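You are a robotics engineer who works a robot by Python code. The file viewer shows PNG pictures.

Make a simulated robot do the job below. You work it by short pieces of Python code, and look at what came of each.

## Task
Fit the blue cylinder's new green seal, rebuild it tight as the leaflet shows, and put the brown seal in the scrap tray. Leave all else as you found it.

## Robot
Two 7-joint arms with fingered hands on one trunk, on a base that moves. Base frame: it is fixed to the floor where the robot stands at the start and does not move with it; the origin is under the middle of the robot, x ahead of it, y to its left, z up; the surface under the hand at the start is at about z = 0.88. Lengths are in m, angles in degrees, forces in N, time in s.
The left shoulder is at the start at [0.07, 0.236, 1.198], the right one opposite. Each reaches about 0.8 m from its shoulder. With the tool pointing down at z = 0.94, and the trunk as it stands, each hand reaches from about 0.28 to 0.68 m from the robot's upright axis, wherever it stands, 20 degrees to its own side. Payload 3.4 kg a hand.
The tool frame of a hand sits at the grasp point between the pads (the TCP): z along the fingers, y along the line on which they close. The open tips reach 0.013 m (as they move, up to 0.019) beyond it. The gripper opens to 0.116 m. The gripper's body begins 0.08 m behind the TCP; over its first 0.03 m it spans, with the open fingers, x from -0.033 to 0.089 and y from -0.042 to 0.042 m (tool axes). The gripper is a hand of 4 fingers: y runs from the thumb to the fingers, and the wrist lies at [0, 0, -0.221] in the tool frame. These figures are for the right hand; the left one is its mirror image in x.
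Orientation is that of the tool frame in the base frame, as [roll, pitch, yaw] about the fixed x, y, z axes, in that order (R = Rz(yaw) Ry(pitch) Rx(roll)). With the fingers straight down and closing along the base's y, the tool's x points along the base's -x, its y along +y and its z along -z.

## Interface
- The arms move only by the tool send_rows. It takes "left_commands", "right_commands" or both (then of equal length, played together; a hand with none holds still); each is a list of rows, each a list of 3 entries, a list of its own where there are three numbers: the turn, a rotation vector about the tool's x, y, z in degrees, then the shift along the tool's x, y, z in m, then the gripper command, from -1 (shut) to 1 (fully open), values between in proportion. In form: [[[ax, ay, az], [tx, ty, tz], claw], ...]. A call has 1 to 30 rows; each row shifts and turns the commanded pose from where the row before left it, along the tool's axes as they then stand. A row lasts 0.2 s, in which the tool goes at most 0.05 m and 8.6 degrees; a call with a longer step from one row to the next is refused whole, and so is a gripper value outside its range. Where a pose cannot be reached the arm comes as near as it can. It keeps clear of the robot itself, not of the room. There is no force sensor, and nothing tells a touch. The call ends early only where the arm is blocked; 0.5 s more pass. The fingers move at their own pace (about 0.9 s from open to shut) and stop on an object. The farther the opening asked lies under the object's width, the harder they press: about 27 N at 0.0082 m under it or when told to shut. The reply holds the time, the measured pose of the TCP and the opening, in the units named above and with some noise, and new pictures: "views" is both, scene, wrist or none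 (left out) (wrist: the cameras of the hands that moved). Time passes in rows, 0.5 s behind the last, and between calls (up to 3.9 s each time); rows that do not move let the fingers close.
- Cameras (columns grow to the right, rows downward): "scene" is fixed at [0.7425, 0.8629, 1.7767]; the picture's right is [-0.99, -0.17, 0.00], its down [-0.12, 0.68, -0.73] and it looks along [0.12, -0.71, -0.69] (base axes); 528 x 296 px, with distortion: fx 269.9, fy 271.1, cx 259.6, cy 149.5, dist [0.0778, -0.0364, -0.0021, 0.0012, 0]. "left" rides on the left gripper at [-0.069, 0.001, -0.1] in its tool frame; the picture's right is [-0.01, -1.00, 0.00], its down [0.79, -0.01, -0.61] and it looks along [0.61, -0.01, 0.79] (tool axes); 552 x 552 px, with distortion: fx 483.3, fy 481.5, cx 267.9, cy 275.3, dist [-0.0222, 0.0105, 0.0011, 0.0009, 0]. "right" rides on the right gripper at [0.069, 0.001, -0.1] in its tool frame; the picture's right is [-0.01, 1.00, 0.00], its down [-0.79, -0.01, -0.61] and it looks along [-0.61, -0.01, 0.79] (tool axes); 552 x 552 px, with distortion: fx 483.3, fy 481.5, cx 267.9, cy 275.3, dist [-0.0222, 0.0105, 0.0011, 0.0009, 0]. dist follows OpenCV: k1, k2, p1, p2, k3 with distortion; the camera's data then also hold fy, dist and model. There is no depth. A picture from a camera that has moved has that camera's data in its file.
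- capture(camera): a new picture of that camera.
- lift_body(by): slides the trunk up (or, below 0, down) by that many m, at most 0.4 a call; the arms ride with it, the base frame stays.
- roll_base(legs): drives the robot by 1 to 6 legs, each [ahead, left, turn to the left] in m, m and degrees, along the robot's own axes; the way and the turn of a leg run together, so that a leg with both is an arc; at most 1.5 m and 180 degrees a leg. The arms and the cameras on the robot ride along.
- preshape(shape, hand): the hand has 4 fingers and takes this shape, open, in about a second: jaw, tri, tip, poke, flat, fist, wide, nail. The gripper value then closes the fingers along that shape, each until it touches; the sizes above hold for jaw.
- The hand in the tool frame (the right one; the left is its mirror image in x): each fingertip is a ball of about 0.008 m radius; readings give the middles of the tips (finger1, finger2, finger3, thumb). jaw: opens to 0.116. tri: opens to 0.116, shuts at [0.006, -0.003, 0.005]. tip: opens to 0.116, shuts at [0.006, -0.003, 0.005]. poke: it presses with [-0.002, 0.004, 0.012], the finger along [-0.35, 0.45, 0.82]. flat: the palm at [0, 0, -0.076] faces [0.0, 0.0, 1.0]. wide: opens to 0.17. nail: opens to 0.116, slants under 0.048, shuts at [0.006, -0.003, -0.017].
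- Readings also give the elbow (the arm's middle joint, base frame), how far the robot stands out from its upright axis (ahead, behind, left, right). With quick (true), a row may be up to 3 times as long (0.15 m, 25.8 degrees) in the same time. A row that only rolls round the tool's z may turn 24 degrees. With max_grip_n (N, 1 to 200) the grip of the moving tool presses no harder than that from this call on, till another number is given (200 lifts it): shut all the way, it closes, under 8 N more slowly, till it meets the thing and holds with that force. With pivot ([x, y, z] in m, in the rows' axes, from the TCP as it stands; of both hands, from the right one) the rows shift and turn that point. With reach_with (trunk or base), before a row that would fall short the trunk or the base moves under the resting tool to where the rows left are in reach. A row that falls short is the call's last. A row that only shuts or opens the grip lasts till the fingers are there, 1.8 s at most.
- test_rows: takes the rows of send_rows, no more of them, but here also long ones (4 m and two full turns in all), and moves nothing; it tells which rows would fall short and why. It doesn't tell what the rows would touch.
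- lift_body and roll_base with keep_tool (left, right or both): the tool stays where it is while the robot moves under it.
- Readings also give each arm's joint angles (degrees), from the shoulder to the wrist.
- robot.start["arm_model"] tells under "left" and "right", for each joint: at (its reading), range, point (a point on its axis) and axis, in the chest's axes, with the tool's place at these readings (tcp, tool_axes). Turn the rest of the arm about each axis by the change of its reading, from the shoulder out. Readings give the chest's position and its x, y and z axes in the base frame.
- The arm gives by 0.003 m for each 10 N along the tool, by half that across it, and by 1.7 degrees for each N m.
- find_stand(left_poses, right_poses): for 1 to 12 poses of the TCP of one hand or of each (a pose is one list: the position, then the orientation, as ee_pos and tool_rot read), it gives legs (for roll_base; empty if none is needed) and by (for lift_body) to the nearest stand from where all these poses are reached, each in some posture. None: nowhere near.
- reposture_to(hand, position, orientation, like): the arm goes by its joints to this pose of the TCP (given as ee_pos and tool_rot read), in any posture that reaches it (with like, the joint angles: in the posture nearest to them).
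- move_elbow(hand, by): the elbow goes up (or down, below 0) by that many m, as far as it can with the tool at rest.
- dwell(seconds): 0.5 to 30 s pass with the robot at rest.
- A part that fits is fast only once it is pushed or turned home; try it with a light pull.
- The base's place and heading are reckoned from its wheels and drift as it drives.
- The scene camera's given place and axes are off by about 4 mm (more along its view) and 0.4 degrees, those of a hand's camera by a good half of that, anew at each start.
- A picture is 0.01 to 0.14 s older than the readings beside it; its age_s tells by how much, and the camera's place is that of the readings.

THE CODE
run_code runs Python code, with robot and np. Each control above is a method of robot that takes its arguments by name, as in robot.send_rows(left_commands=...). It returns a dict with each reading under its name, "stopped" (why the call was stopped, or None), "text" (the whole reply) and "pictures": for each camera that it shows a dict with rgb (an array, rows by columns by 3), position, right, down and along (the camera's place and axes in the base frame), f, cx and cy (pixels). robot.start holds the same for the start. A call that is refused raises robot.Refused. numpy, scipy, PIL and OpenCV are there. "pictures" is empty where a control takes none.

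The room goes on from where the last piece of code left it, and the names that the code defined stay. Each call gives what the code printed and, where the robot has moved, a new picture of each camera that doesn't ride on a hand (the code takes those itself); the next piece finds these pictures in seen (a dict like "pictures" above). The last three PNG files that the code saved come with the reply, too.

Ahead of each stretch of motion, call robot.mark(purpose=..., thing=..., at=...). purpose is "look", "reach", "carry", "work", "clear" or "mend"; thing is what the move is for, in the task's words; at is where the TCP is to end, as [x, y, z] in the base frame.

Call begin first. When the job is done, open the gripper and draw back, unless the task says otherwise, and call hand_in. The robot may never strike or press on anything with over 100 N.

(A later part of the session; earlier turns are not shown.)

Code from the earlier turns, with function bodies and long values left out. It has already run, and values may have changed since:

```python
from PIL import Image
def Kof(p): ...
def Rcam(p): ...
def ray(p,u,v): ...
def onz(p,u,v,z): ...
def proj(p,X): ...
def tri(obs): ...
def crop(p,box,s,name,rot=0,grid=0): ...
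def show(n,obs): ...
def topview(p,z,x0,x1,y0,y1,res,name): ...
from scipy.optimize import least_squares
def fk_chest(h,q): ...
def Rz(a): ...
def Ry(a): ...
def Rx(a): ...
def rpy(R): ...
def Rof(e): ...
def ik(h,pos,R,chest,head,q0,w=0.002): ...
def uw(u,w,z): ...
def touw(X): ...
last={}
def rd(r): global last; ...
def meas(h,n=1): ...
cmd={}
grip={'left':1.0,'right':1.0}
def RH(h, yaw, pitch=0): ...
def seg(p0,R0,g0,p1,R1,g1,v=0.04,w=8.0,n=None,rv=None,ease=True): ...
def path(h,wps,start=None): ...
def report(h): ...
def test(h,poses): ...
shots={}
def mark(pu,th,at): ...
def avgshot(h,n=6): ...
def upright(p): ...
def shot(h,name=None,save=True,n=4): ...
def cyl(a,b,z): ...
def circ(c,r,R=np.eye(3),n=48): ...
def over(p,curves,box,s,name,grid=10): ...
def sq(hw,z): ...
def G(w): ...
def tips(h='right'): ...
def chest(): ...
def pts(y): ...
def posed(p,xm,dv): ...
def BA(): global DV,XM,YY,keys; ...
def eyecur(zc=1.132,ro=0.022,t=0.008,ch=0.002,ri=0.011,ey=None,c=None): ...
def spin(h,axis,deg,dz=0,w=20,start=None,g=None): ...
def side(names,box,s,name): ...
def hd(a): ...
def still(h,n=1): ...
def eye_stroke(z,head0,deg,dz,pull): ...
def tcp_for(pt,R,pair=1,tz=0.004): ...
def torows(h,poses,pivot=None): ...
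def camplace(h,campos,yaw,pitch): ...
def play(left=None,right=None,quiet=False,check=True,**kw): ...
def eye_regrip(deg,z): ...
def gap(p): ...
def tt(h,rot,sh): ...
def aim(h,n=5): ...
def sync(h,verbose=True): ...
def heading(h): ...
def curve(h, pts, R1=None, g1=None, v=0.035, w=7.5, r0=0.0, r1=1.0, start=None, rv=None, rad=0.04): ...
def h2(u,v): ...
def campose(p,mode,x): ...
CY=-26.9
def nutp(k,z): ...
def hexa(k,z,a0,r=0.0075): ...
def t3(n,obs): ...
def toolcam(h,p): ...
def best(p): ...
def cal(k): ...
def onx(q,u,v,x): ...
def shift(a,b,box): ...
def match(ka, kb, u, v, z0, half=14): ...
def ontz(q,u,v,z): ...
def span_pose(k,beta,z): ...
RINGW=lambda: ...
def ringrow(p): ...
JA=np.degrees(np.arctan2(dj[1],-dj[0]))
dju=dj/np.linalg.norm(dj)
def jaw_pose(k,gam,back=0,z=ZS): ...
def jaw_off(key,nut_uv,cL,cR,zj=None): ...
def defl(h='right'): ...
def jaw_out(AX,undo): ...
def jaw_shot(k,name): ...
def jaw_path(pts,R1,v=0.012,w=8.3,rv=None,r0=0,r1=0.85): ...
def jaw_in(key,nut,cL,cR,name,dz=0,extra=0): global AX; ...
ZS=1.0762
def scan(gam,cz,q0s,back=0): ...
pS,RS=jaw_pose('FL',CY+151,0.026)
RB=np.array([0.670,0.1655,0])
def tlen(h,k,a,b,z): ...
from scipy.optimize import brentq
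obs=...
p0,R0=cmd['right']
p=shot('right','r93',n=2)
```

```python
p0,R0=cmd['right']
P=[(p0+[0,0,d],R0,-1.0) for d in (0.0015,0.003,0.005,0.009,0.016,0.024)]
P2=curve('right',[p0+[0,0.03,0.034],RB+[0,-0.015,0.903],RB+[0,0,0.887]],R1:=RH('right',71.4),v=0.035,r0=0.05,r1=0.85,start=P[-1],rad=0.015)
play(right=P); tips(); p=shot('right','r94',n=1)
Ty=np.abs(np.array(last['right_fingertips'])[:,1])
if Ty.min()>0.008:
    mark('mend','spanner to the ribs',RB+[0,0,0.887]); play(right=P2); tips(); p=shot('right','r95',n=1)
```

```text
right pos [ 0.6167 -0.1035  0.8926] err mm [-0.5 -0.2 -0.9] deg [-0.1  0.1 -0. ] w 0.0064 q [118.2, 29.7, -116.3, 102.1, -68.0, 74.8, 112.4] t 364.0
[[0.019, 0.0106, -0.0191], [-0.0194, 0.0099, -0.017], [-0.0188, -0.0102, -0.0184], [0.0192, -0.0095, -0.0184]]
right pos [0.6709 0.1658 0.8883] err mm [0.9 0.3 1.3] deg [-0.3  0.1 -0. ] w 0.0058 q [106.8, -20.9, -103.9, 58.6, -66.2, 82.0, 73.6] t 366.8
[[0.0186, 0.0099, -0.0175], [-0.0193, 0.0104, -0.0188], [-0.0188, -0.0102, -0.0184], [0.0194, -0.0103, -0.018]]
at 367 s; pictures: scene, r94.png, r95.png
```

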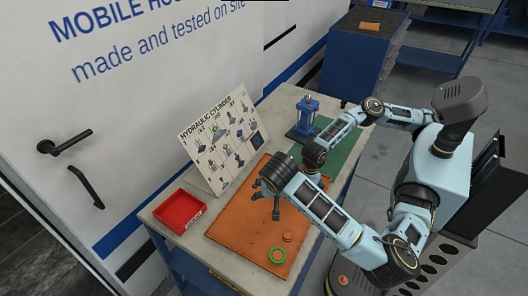

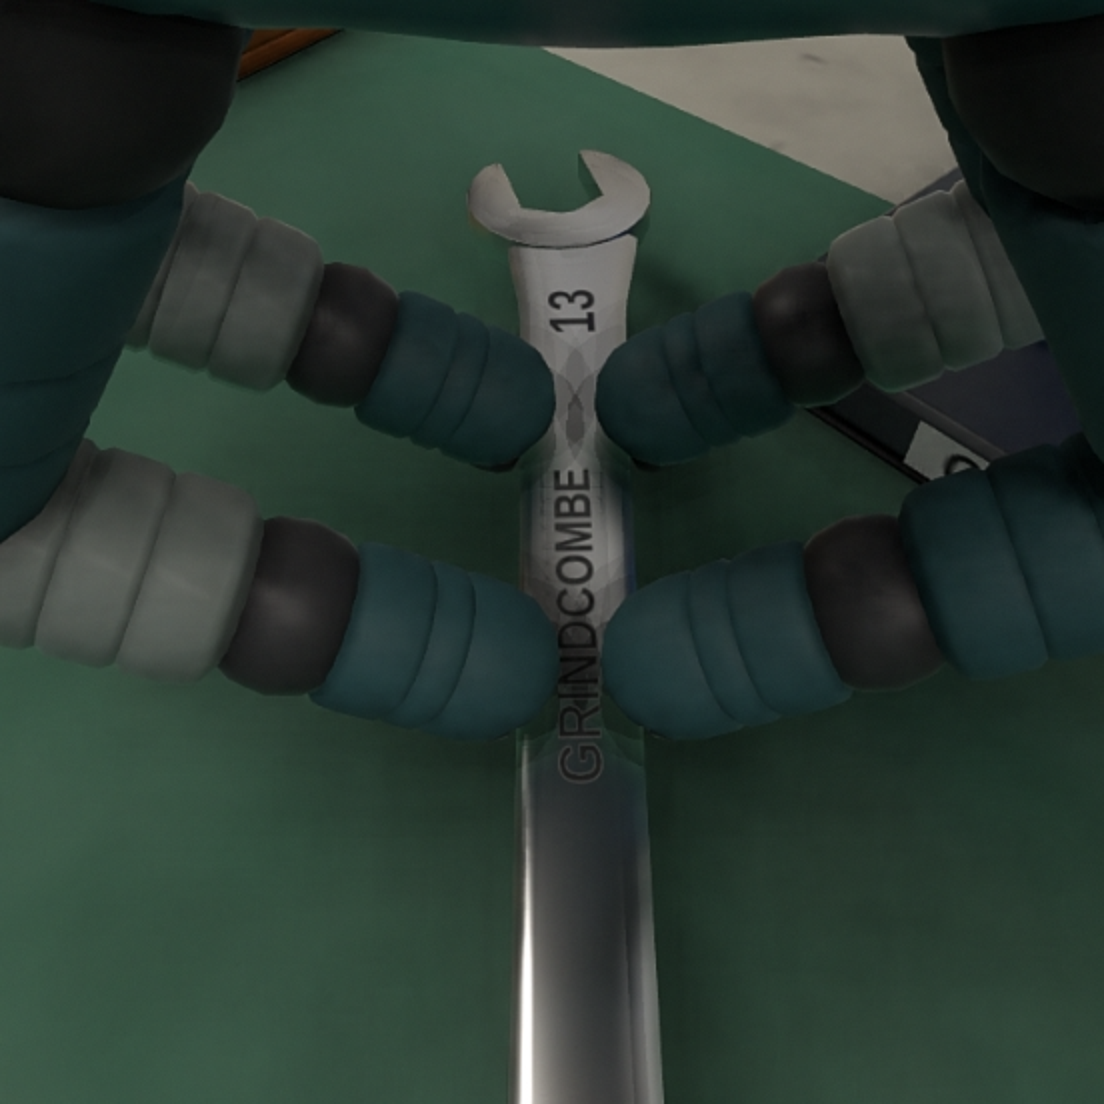

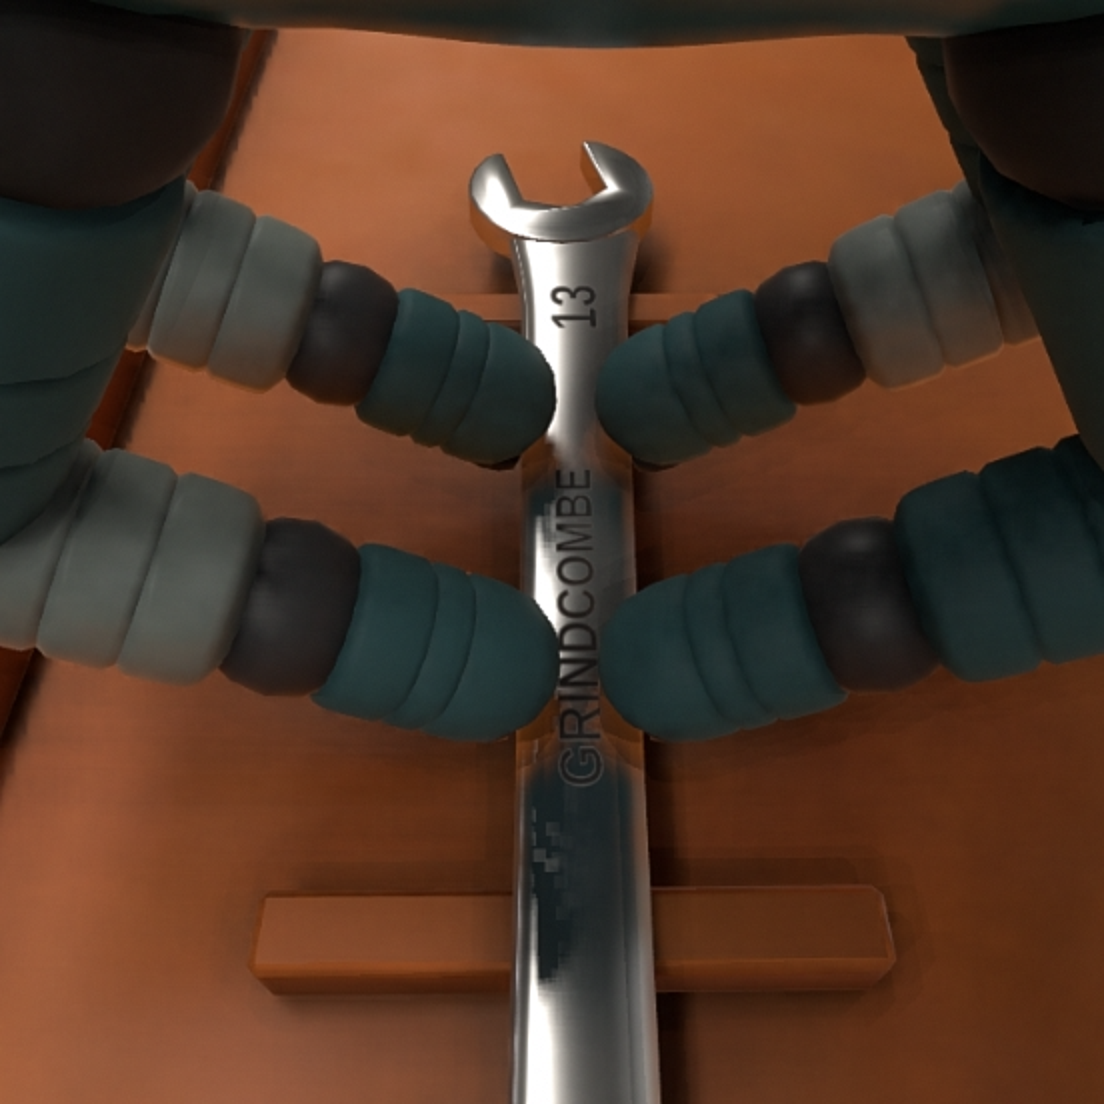

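```python
sync('right',False); p=shots['r95']; p['aim']=cmd['right']; q=toolcam('right',p); t,R=best(p); print(t)
zr=t[2]-0.893
for nm,uv in (('near rib far edge',(200,446.5)),('near rib near edge',(200,481)),('far rib far edge',(240,147)),('far rib near edge',(240,161))): print(nm,ontz(q,*uv,zr).round(4))
zj=t[2]-0.8985
j=(ontz(q,260.5,101,zj)+ontz(q,303,94.5,zj))/2; print('jaw',j+0.00375*dju, np.linalg.norm(ontz(q,260.5,101,zj)-ontz(q,303,94.5,zj)))
p=shots['r72']; q=toolcam('right',p)
ch=np.array(last['chest position'])
for L in (0.088,0.094):
  for back in (0.024,0):
    R=RH('right',CY+151-180-JA); pp=nutp('FL',ZS)+back*hd(CY+151)-R@[-L,0.0017,0]
    q_,e,ea=ik('right',pp,R,ch,-20.9,np.array([137,-4,-143,47,-21,95,168.])); print(L,back,q_.round(0),round(e*1000,1),round(ea,1))
```

```text
[0.6703069  0.16553569 0.88749032]
near rib far edge [ 0.0364  0.0176 -0.0055]
near rib near edge [ 0.0428  0.017  -0.0055]
far rib far edge [-0.054   0.014  -0.0055]
far rib near edge [-0.0475  0.0137 -0.0055]
jaw [-0.07514983  0.00209921 -0.01100968] 0.01397399296591829
0.088 0.024 [ 140.   -4. -145.   54.  -19.   90.  170.] 1.0 0.8
0.088 0 [ 135.   -4. -144.   47.  -22.   93.  169.] 0.0 0.0
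0.094 0.024 [ 140.   -4. -145.   54.  -18.   90.  170.] 1.5 1.3
0.094 0 [ 136.   -4. -144.   48.  -22.   92.  169.] 0.0 0.0
at 367 s; pictures: scene
```

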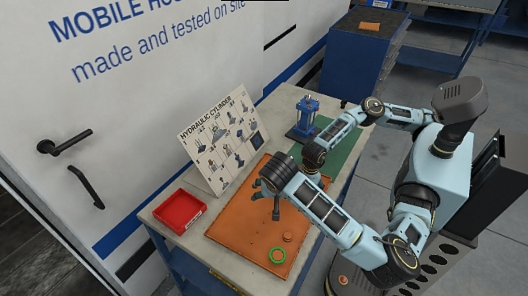

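```python
p0,R0=cmd['right']; fw=-R0[:,0]
p1=p0+fw*0.013
P=path('right',[dict(p=p0+fw*0.0065+[0,0,0.0012],n=1),dict(p=p1,n=1),dict(g=G(0.024),n=2),dict(p=p1+[0,0,0.028]-fw*0.018,g=G(0.04),n=3)])
play(right=P,quiet=True)
rd(robot.preshape(shape='jaw',hand='right')); grip['right']=1.0; sync('right',False)
p2=p1-fw*0.018
mark('reach','spanner',[p2[0],p2[1],0.9003])
play(right=path('right',[dict(g=G(0.026),n=1),dict(p=[p2[0],p2[1],0.9003],n=3)])); tips(); sync('right'); p=shot('right','r96'); p['aim']=cmd['right']
```

```text
right pos [0.6691 0.1604 0.9008] err mm [ 0.8 -0.3  0.5] deg [-0.3  0.1  0. ] w 0.0253 q [100.7, -18.2, -93.7, 60.5, -77.9, 89.0, 76.1] t 373.1
[[0.019, 0.0213, 0.0055], [-0.0192, 0.0209, 0.0058], [-0.0192, -0.0207, 0.0046], [0.0187, -0.0209, 0.0053]]
sync right drift [-0.  -0.6  0.4] [-0.02 -0.02 -0.  ] meas-aim [0.8 0.3 0.1]
at 373 s; pictures: scene, r96.png
```

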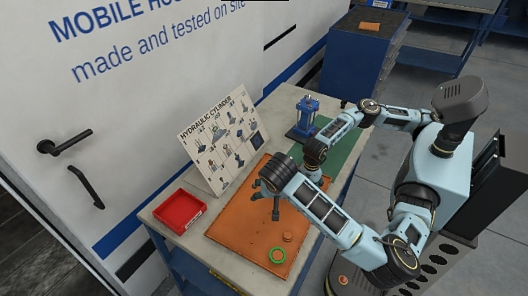

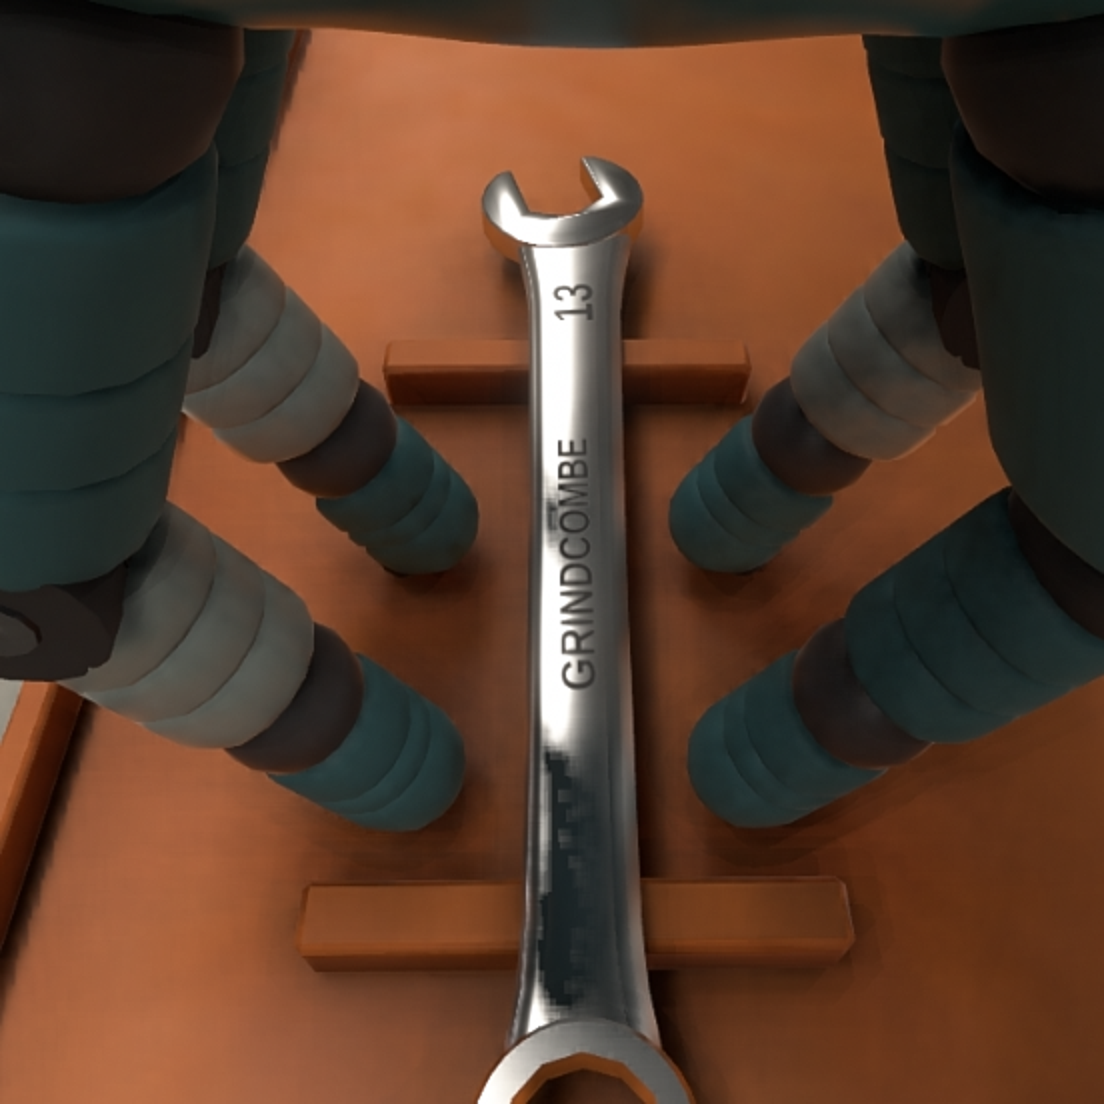

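```python
p0,R0=cmd['right']; p1=np.array([p0[0],p0[1],0.9001])+R0@[0,0.0004,0]
play(right=[(p1,R0,grip['right'])]+[(p1,R0,-1.0)]*3,max_grip_n=7,quiet=True); tips()
mark('carry','spanner',pS)
play(right=path('right',[dict(p=p1+[0,0,0.006],n=1),dict(p=p1+[0,0,0.025],n=2)])); tips(); sync('right',False); p=shot('right','r97',save=False); p['aim']=cmd['right']
side(['r72','r96','r97'],(220,60,360,552),2,'a.png'); side(['r72','r97'],(230,60,340,140),7,'b.png')
```

```text
[[0.019, 0.0062, 0.002], [-0.0187, 0.0021, 0.0018], [-0.0194, -0.0022, 0.0007], [0.0191, -0.0069, 0.0029]]
right pos [0.6695 0.1605 0.9231] err mm [ 1.5  0.3 -2. ] deg [-0.3  0.1  0.1] w 0.0024 q [102.8, -18.7, -91.9, 59.1, -76.7, 91.2, 75.5] t 376.5
[[0.019, 0.0053, 0.0028], [-0.0194, 0.0012, 0.0012], [-0.0193, -0.0007, 0.0005], [0.0197, -0.005, 0.0025]]
at 377 s; pictures: scene, a.png, b.png
```

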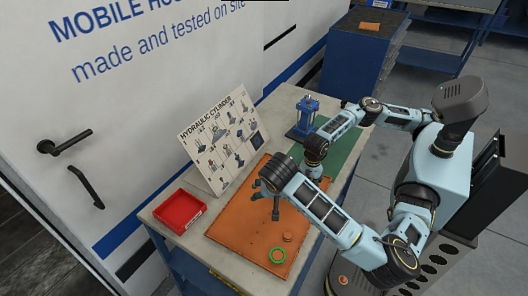

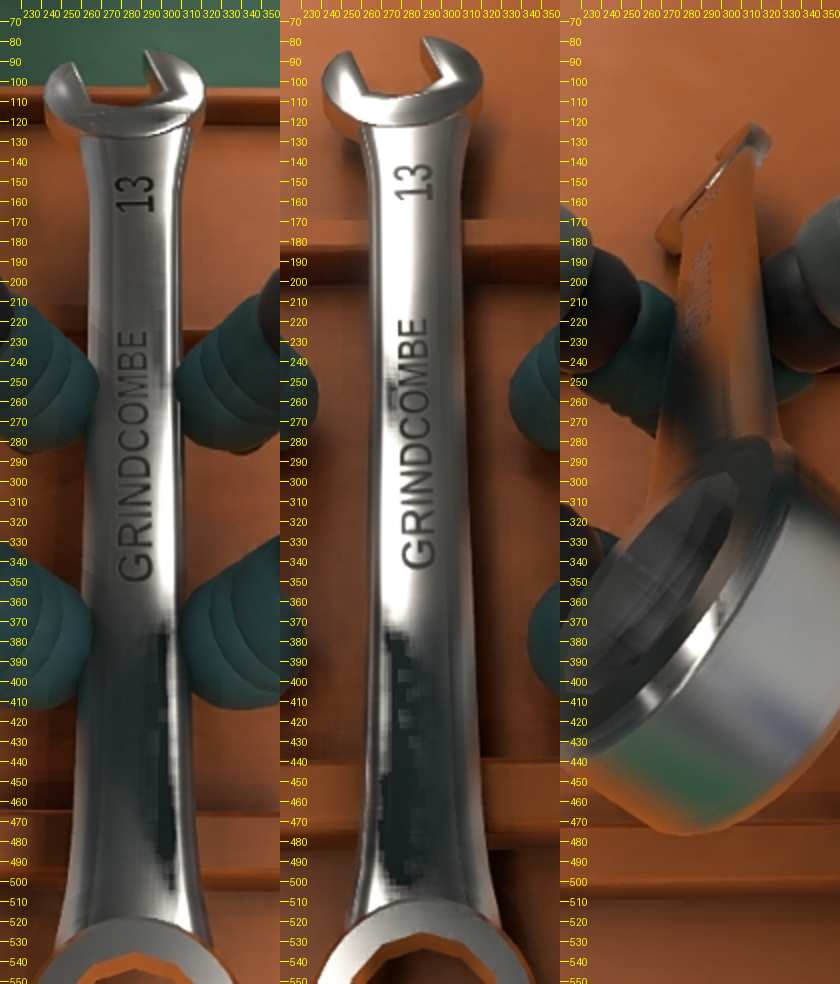

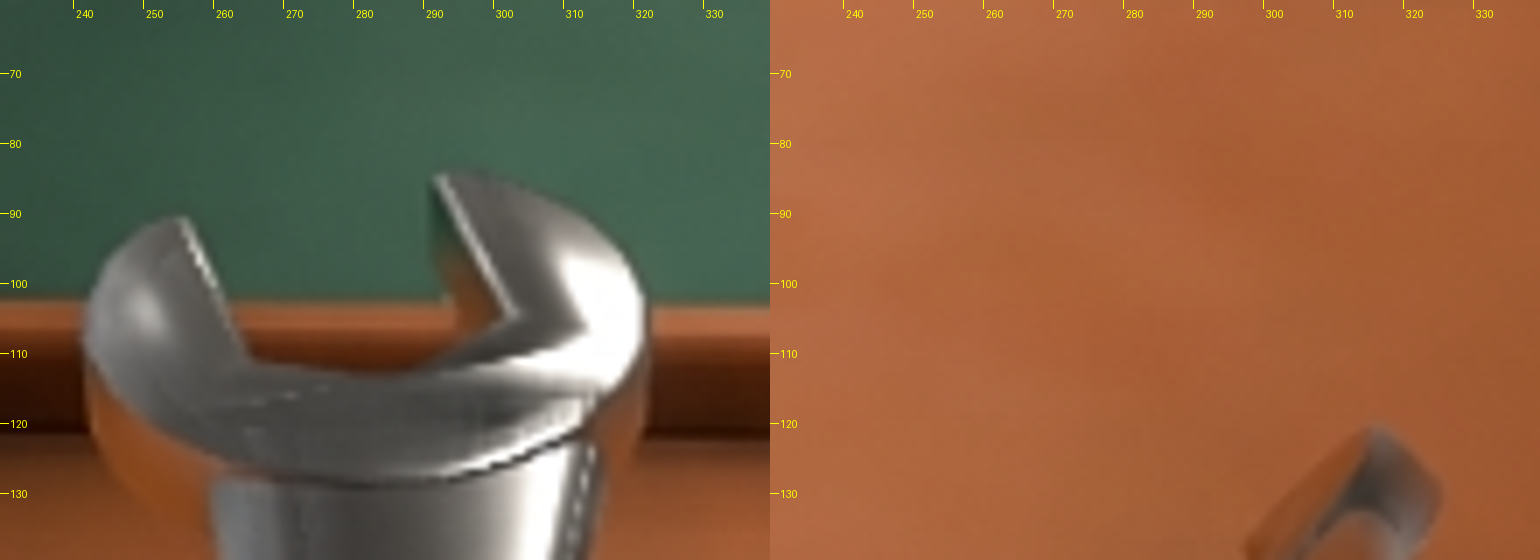

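```python
shot('right','r97b'); shot('left','l48'); p=shot('scene','S4',save=False); crop(p,(270,130,370,230),8,'s.png',grid=10)
```

```text
at 377 s; pictures: r97b.png, l48.png, s.png
```

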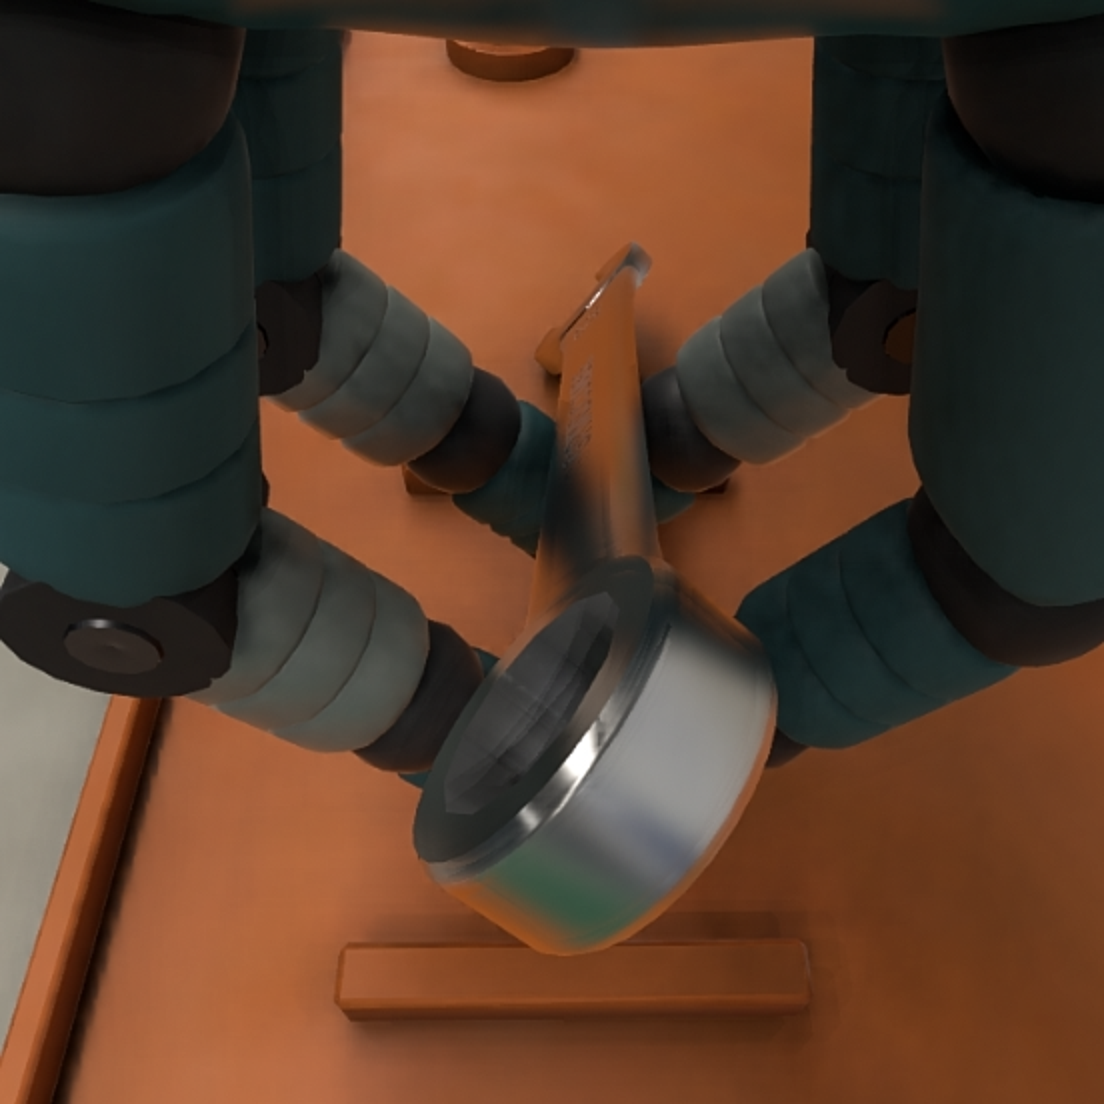

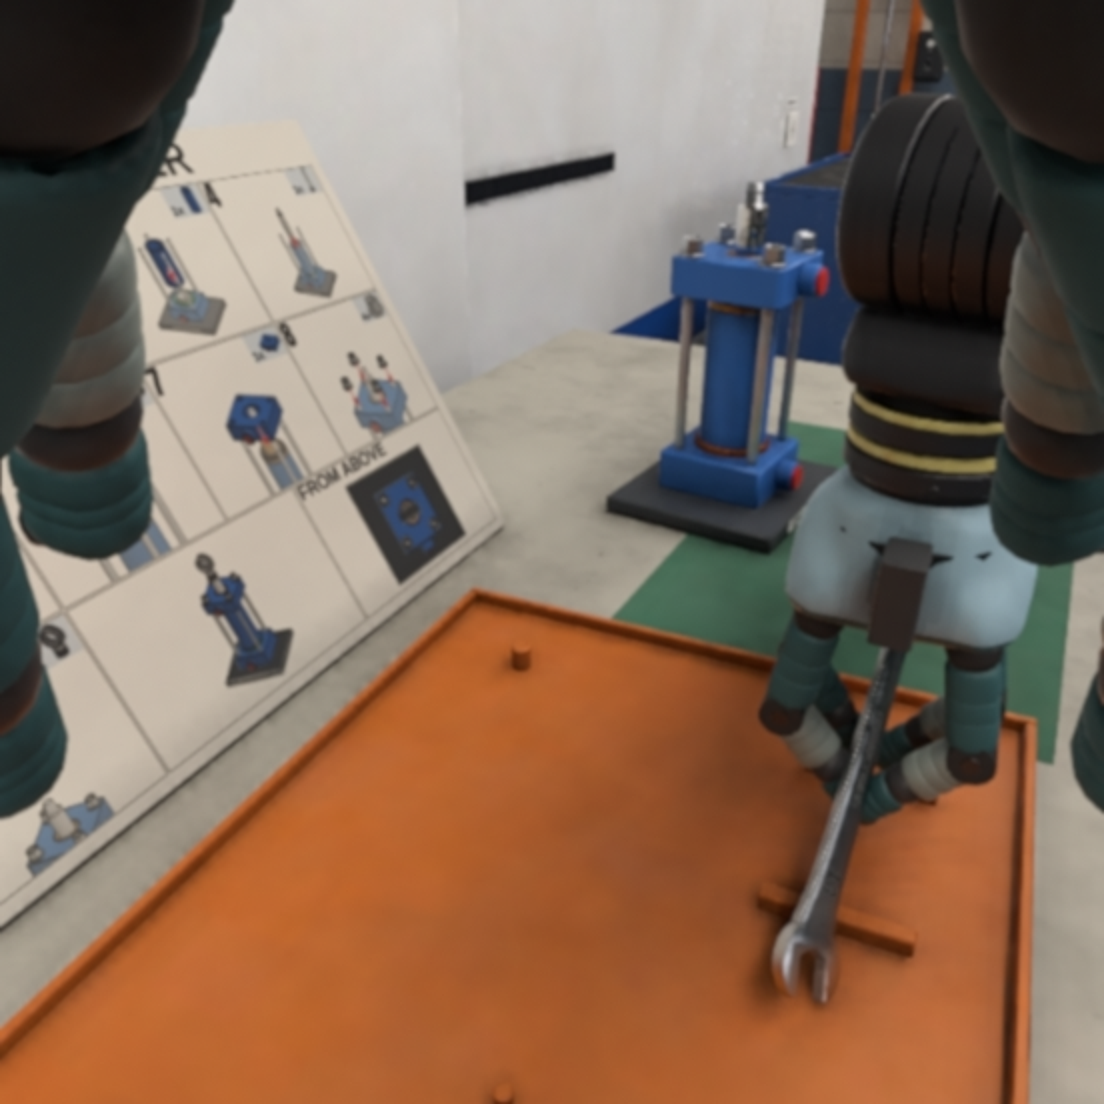

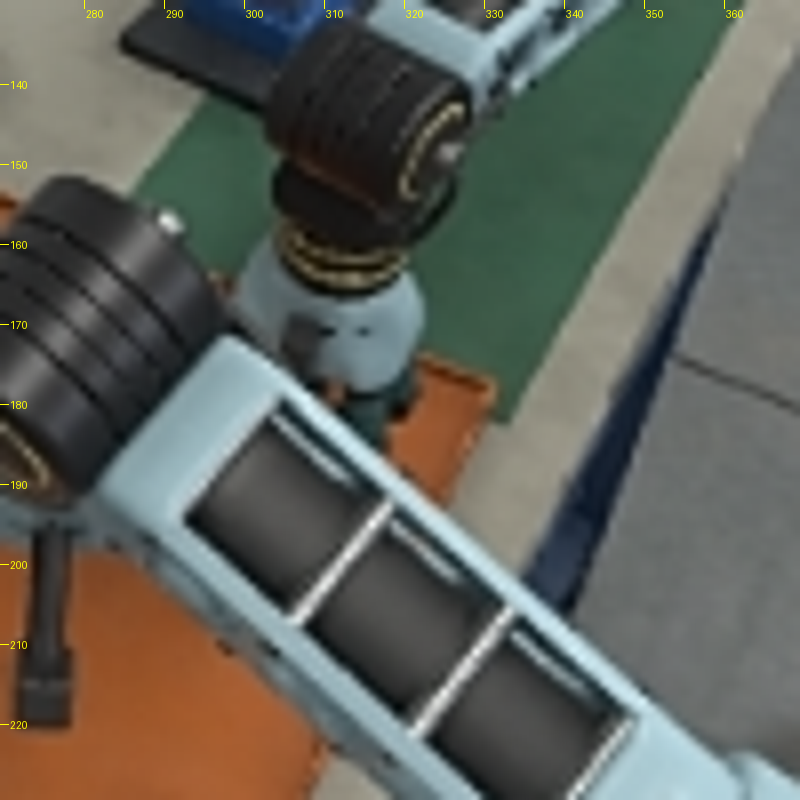

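```python
import cv2
def prof(k,u0,u1):
    g=shots[k]['rgb'].astype(float).mean(2); return g[:,u0:u1].min(1)/ (g[:,u0:u1].max(1)+1)
W=Image.new('RGB',(240*7,1000))
for i,(k,v1,v2) in enumerate((('r89',286,431),('r90',230,388),('r72',226,351),('r96',219,345),('r58',226,351),('r84',229,354),('r87',234,360))):
    crop(shots[k],(272,v1-20,302,v1+20),8,'c.png',grid=5); W.paste(Image.open('c.png'),(240*i,0))
    crop(shots[k],(272,v2-20,302,v2+20),8,'c.png',grid=5); W.paste(Image.open('c.png'),(240*i,330))
    crop(shots[k],(272,v1-95,302,v1-55),8,'c.png',grid=5); W.paste(Image.open('c.png'),(240*i,660))
W.save('a.png')
```

```text
at 377 s; pictures: c.png, a.png
```

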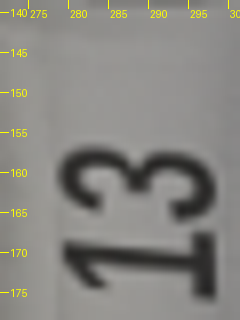

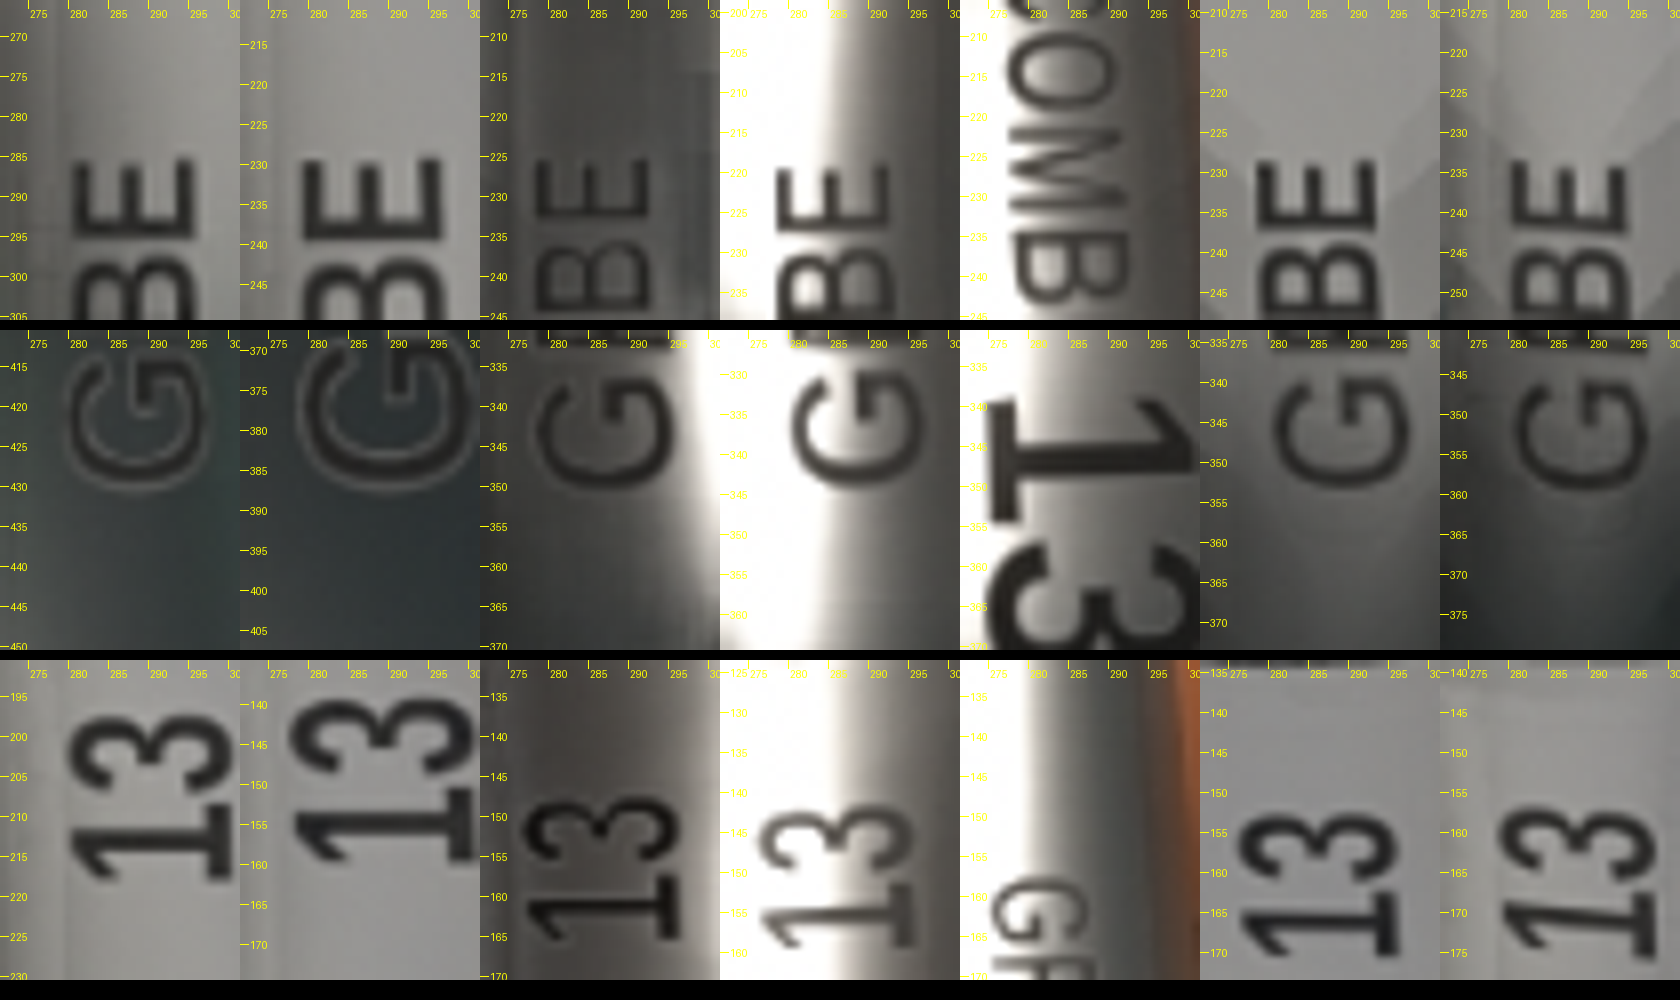

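```python
F={'r89':(197.3,285.3,430.2),'r90':(139.2,229.3,387.3),'r72':(147.4,225.4,350.5),'r96':(141.6,219.0,344.4),'r84':(152.7,228.5,353.3),'r87':(156.8,233.8,359.5)}
q=toolcam('right',shots['r89'])
def rows(x0,z0,d1,d2,tl=0): return np.array([proj(q,[x0+d,0,z0+tl*d])[0][1] for d in (-d1,0,d2)])
s=least_squares(lambda x:np.r_[rows(x[0],x[1],x[2],x[3])-F['r89'],rows(x[0]+x[4],x[1]-0.0229,x[2],x[3])-F['r90'],x[4]*1000],[-0.01,0.01,0.03,0.04,0]); print((s.x*1000).round(1),s.fun.round(1)); D1,D2=s.x[2:4]
def shankfit(f):
    s=least_squares(lambda x:rows(x[0],x[1],D1,D2)-f,[-0.02,0.003]); s2=least_squares(lambda x:rows(x[0],x[1],D1,D2,x[2])-f,[-0.02,0.003,0]); return (s.x*1000).round(1),s.fun.round(1),(s2.x*1000).round(1)
for k in F: print(k,shankfit(F[k]),best(shots[k])[0][2].round(4))
```

```text
[-14.3  11.7  35.5  41.7  -0.5] [ 0.2 -0.1 -0.2 -0.2  0.1  0.2 -0.5]
r89 (array([-14.2,  11.6]), array([ 0.1, -0.1,  0. ]), array([-14.4,  11.9,   4.6])) 0.8948
r90 (array([-14.9, -11.1]), array([-0.1,  0.1, -0. ]), array([-14.7, -11.3,  -3.7])) 0.8719
r72 (array([-31.7,   5.3]), array([ 0.4, -0.6,  0.2]), array([-33.6,   7.6,  28.3])) 0.9208
r96 (array([-32.3,   3.3]), array([ 0.3, -0.4,  0.1]), array([-33.5,   4.8,  18.1])) 0.901
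r84 (array([-32.2,   7.7]), array([-0.3,  0.4, -0.1]), array([-31.1,   6.3, -17. ])) 1.0759
r87 (array([-30.9,   8.5]), array([-0.1,  0.1, -0. ]), array([-30.6,   8.1,  -4.8])) 1.0771
at 377 s; pictures: none, as the robot has not moved
```

```python
p0,R0=cmd['right']; p1=np.array([p0[0],p0[1],0.9010])
mark('mend','spanner back on the ribs',p1)
P=path('right',[dict(p=p1,n=4)])+[(p1,R0,G(w)) for w in (0.005,0.010,0.016,0.023,0.030)]
play(right=P); tips(); sync('right',False); p=shot('right','r98'); p['aim']=cmd['right']
```

```text
right pos [0.6663 0.1608 0.9024] err mm [-1.6  0.3  1.4] deg [-0.2  0.1 -0.1] w 0.0287 q [100.8, -18.1, -93.7, 60.8, -77.8, 89.0, 76.2] t 379.2
[[0.0196, 0.0228, 0.0051], [-0.0193, 0.0225, 0.0052], [-0.0191, -0.0227, 0.0049], [0.0194, -0.0231, 0.0047]]
at 379 s; pictures: scene, r98.png
```

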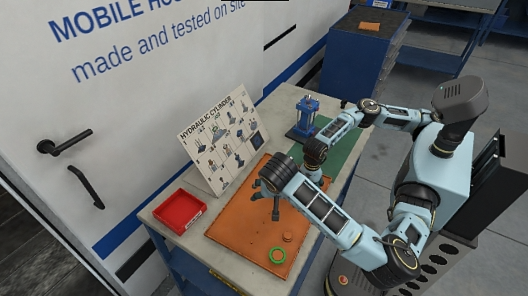

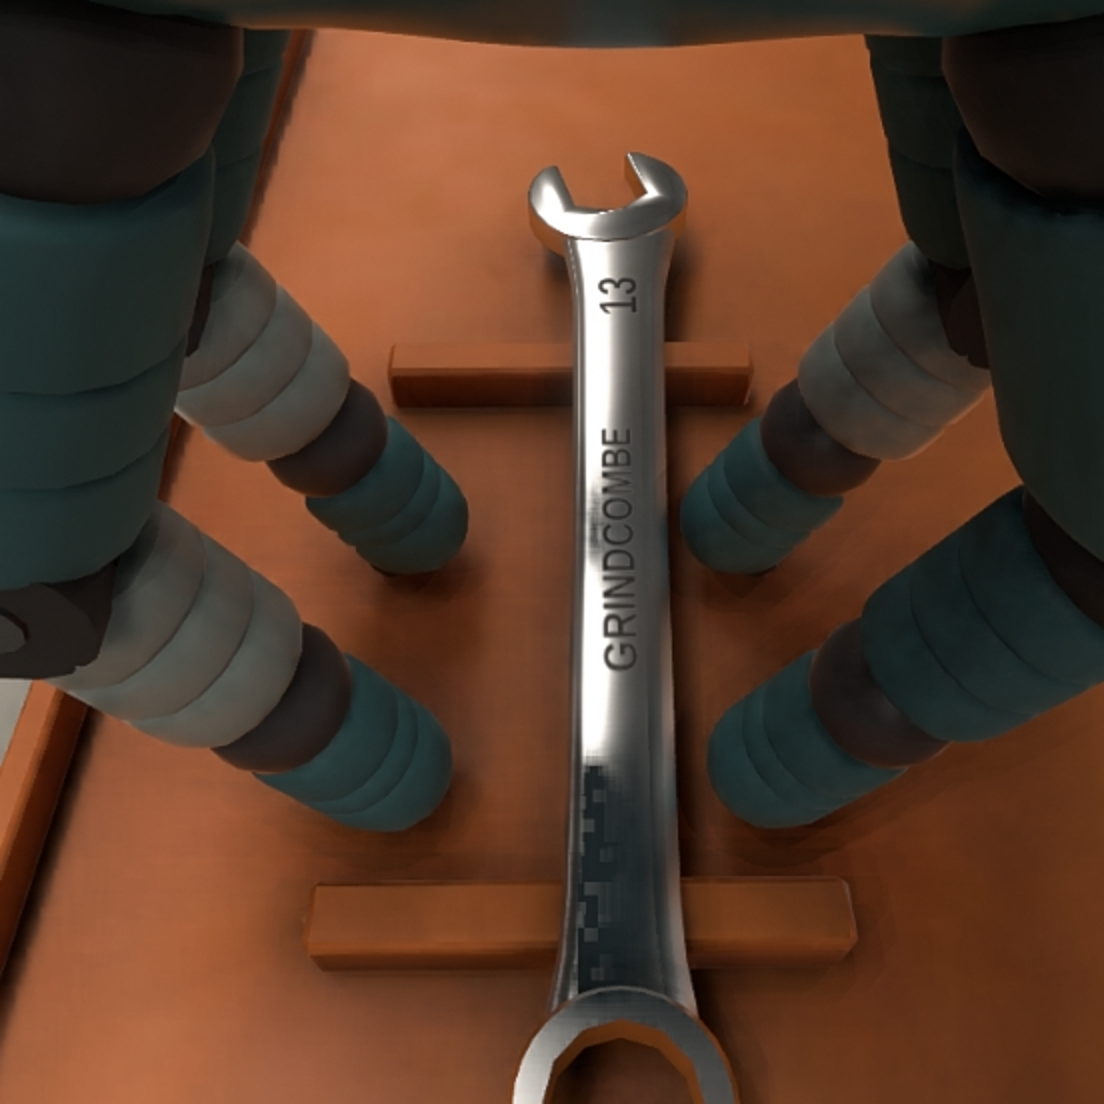

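```python
p0,R0=cmd['right']; p1=p0+R0@[-0.005,0.00605,0]; p1[2]=0.9012; R1=Rz(-1.35)@R0
mark('reach','spanner',p1)
P=path('right',[dict(p=p1,R=R1,g=G(0.021),n=2)])+[(p1,R1,G(0.017)),(p1,R1,G(0.0135)),(p1,R1,G(0.009)),(p1,R1,G(0.009))]
play(right=P,max_grip_n=6); tips(); sync('right',False); p=shot('right','r99',save=False); p['aim']=cmd['right']; side(['r71','r99'],(200,60,380,552),2,'a.png')
```

```text
right pos [0.6632 0.1672 0.9001] err mm [-0.5 -0.2 -1.1] deg [-0.1  0.2  0.3] w 0.0173 q [100.8, -18.9, -93.7, 60.9, -77.7, 88.9, 78.1] t 380.9
[[0.0189, 0.011, 0.0027], [-0.019, 0.013, 0.0028], [-0.0188, -0.013, 0.0029], [0.0192, -0.0146, 0.0023]]
at 381 s; pictures: scene, a.png
```

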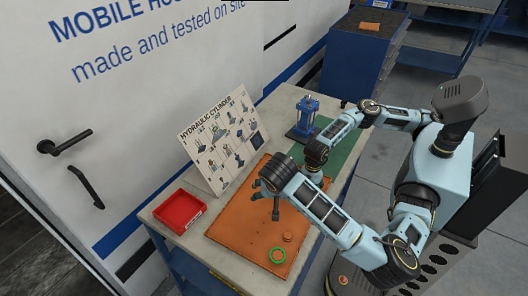

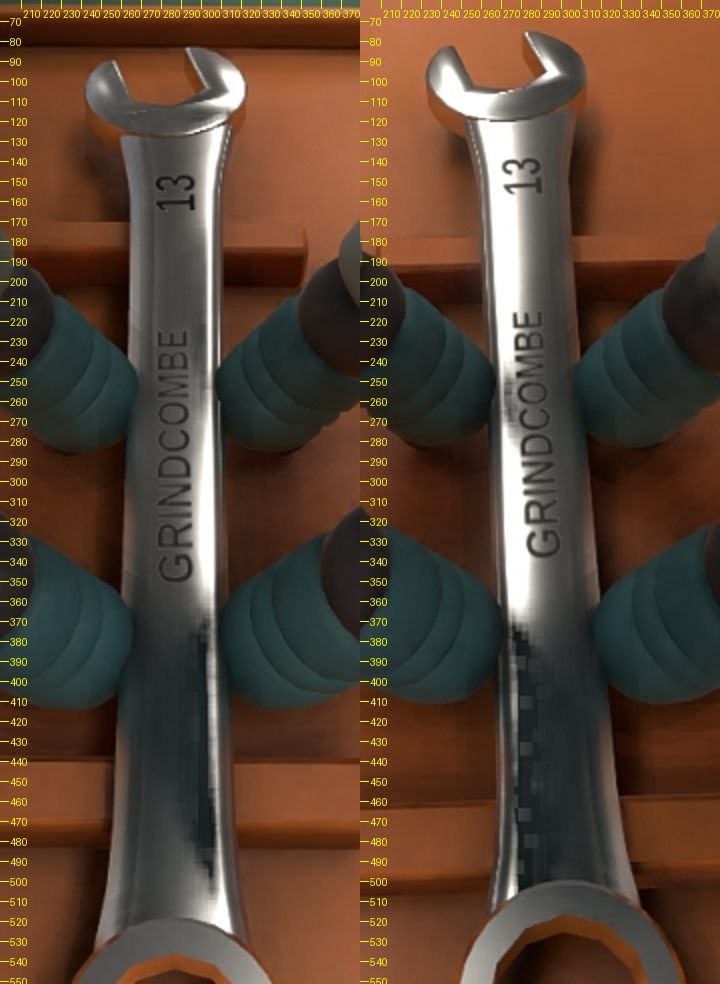

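```python
side(['r71','r99'],(60,40,510,552),2,'a.png'); print(last['text'])
```

```text
time_s: 380.9
left_ee_pos: [0.7752, 0.3824, 1.1304]
left_tool_rot: [179.9, -24.9, -84.9]
left_grip_width: 0.1157
left_shape: nail
left_fingertips: [[-0.0193, 0.0654, 0.005], [0.0189, 0.0663, 0.0052], [0.0191, -0.066, 0.0048], [-0.019, -0.0657, 0.0034]]
left_joint angles: [-12.2, 111.7, 37.6, 79.3, -49.4, 102.9, 36.6]
left_elbow: [0.508, 0.5566, 1.1879]
right_ee_pos: [0.6632, 0.1672, 0.9001]
right_tool_rot: [179.9, -0.2, -109.7]
right_grip_width: 0.0173
right_shape: jaw
right_fingertips: [[0.0189, 0.011, 0.0027], [-0.019, 0.013, 0.0028], [-0.0188, -0.013, 0.0029], [0.0192, -0.0146, 0.0023]]
right_joint angles: [100.8, -18.9, -93.7, 60.9, -77.7, 88.9, 78.1]
right_elbow: [0.4781, -0.0785, 1.1236]
right joints allow a turn about the tool's z of: [90.0, -250.0]
trunk travel left (down, up): [-0.584, 0.356]
robot x, y, heading: [0.2262, 0.1476, -20.5]
stands out: [0.51, 0.263, 0.564, 0.3]
chest position: [0.2296, 0.149, 1.0797]
chest axes: [[0.9341, -0.3569, -0.0024], [0.3569, 0.9341, -0.0023], [0.0031, 0.0013, 1.0]]
at 381 s; pictures: a.png
```

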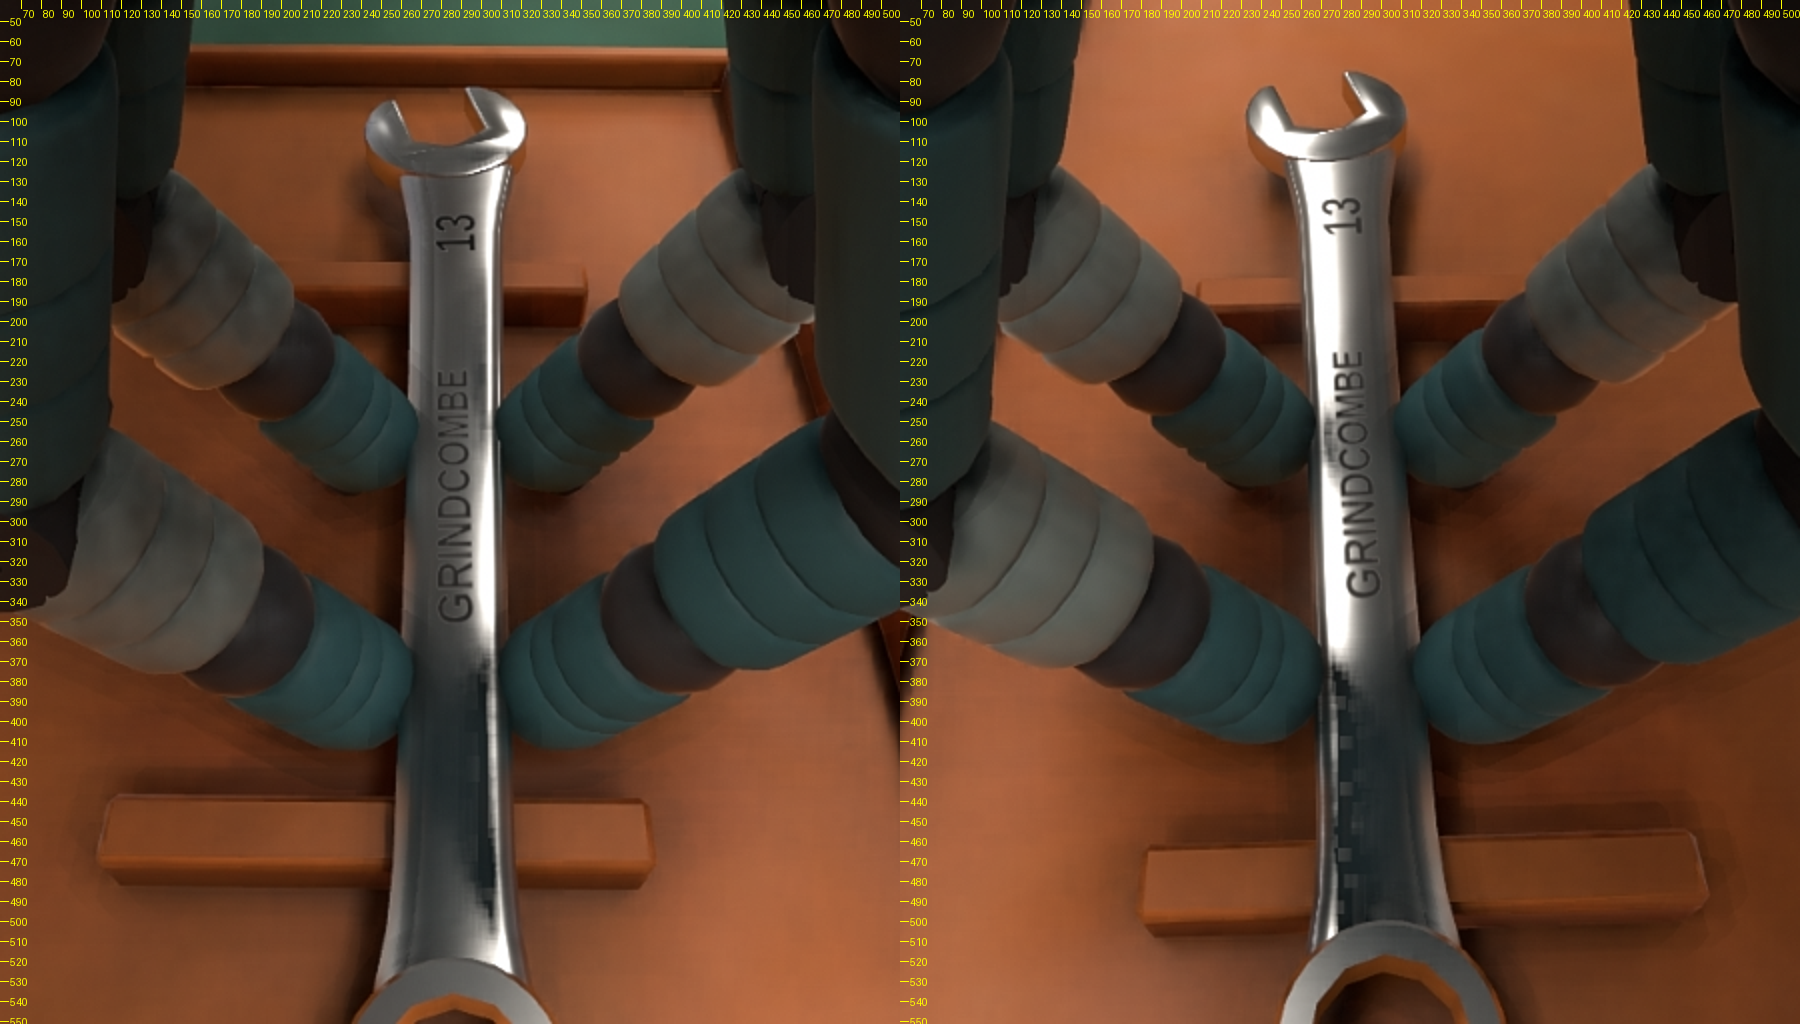

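```python
p0,R0=cmd['right']
mark('mend','spanner',p0)
play(right=[(p0,R0,G(0.015)),(p0,R0,G(0.024)),(p0+[0,0,0.006],R0,G(0.034)),(p0+[0,0,0.012],R0,G(0.045))],quiet=True)
rd(robot.preshape(shape='tri',hand='right')); grip['right']=1.0; sync('right',False)
play(right=path('right',[dict(g=G(0.024),n=1),dict(p=[p0[0],p0[1],0.9008],R=Rz(1.35)@R0,n=2)])); tips(); sync('right'); p=shot('right','r100',save=False); p['aim']=cmd['right']; side(['r70','r100'],(160,60,420,552),2,'a.png')
```

```text
right pos [0.6634 0.1665 0.9006] err mm [ 0.  -0.9 -0.2] deg [ 0.2  0.3 -0.1] w 0.023 q [100.7, -18.8, -93.5, 60.9, -77.6, 88.8, 77.0] t 386.2
[[0.0197, 0.0205, 0.0045], [-0.0183, 0.02, 0.0043], [-0.0197, -0.0196, 0.0056], [0.0183, -0.0204, 0.0051]]
sync right drift [ 0.1 -0.1  0.1] [ 0.01  0.   -0.01] meas-aim [-0.1 -0.9 -0.3]
at 386 s; pictures: scene, a.png
```

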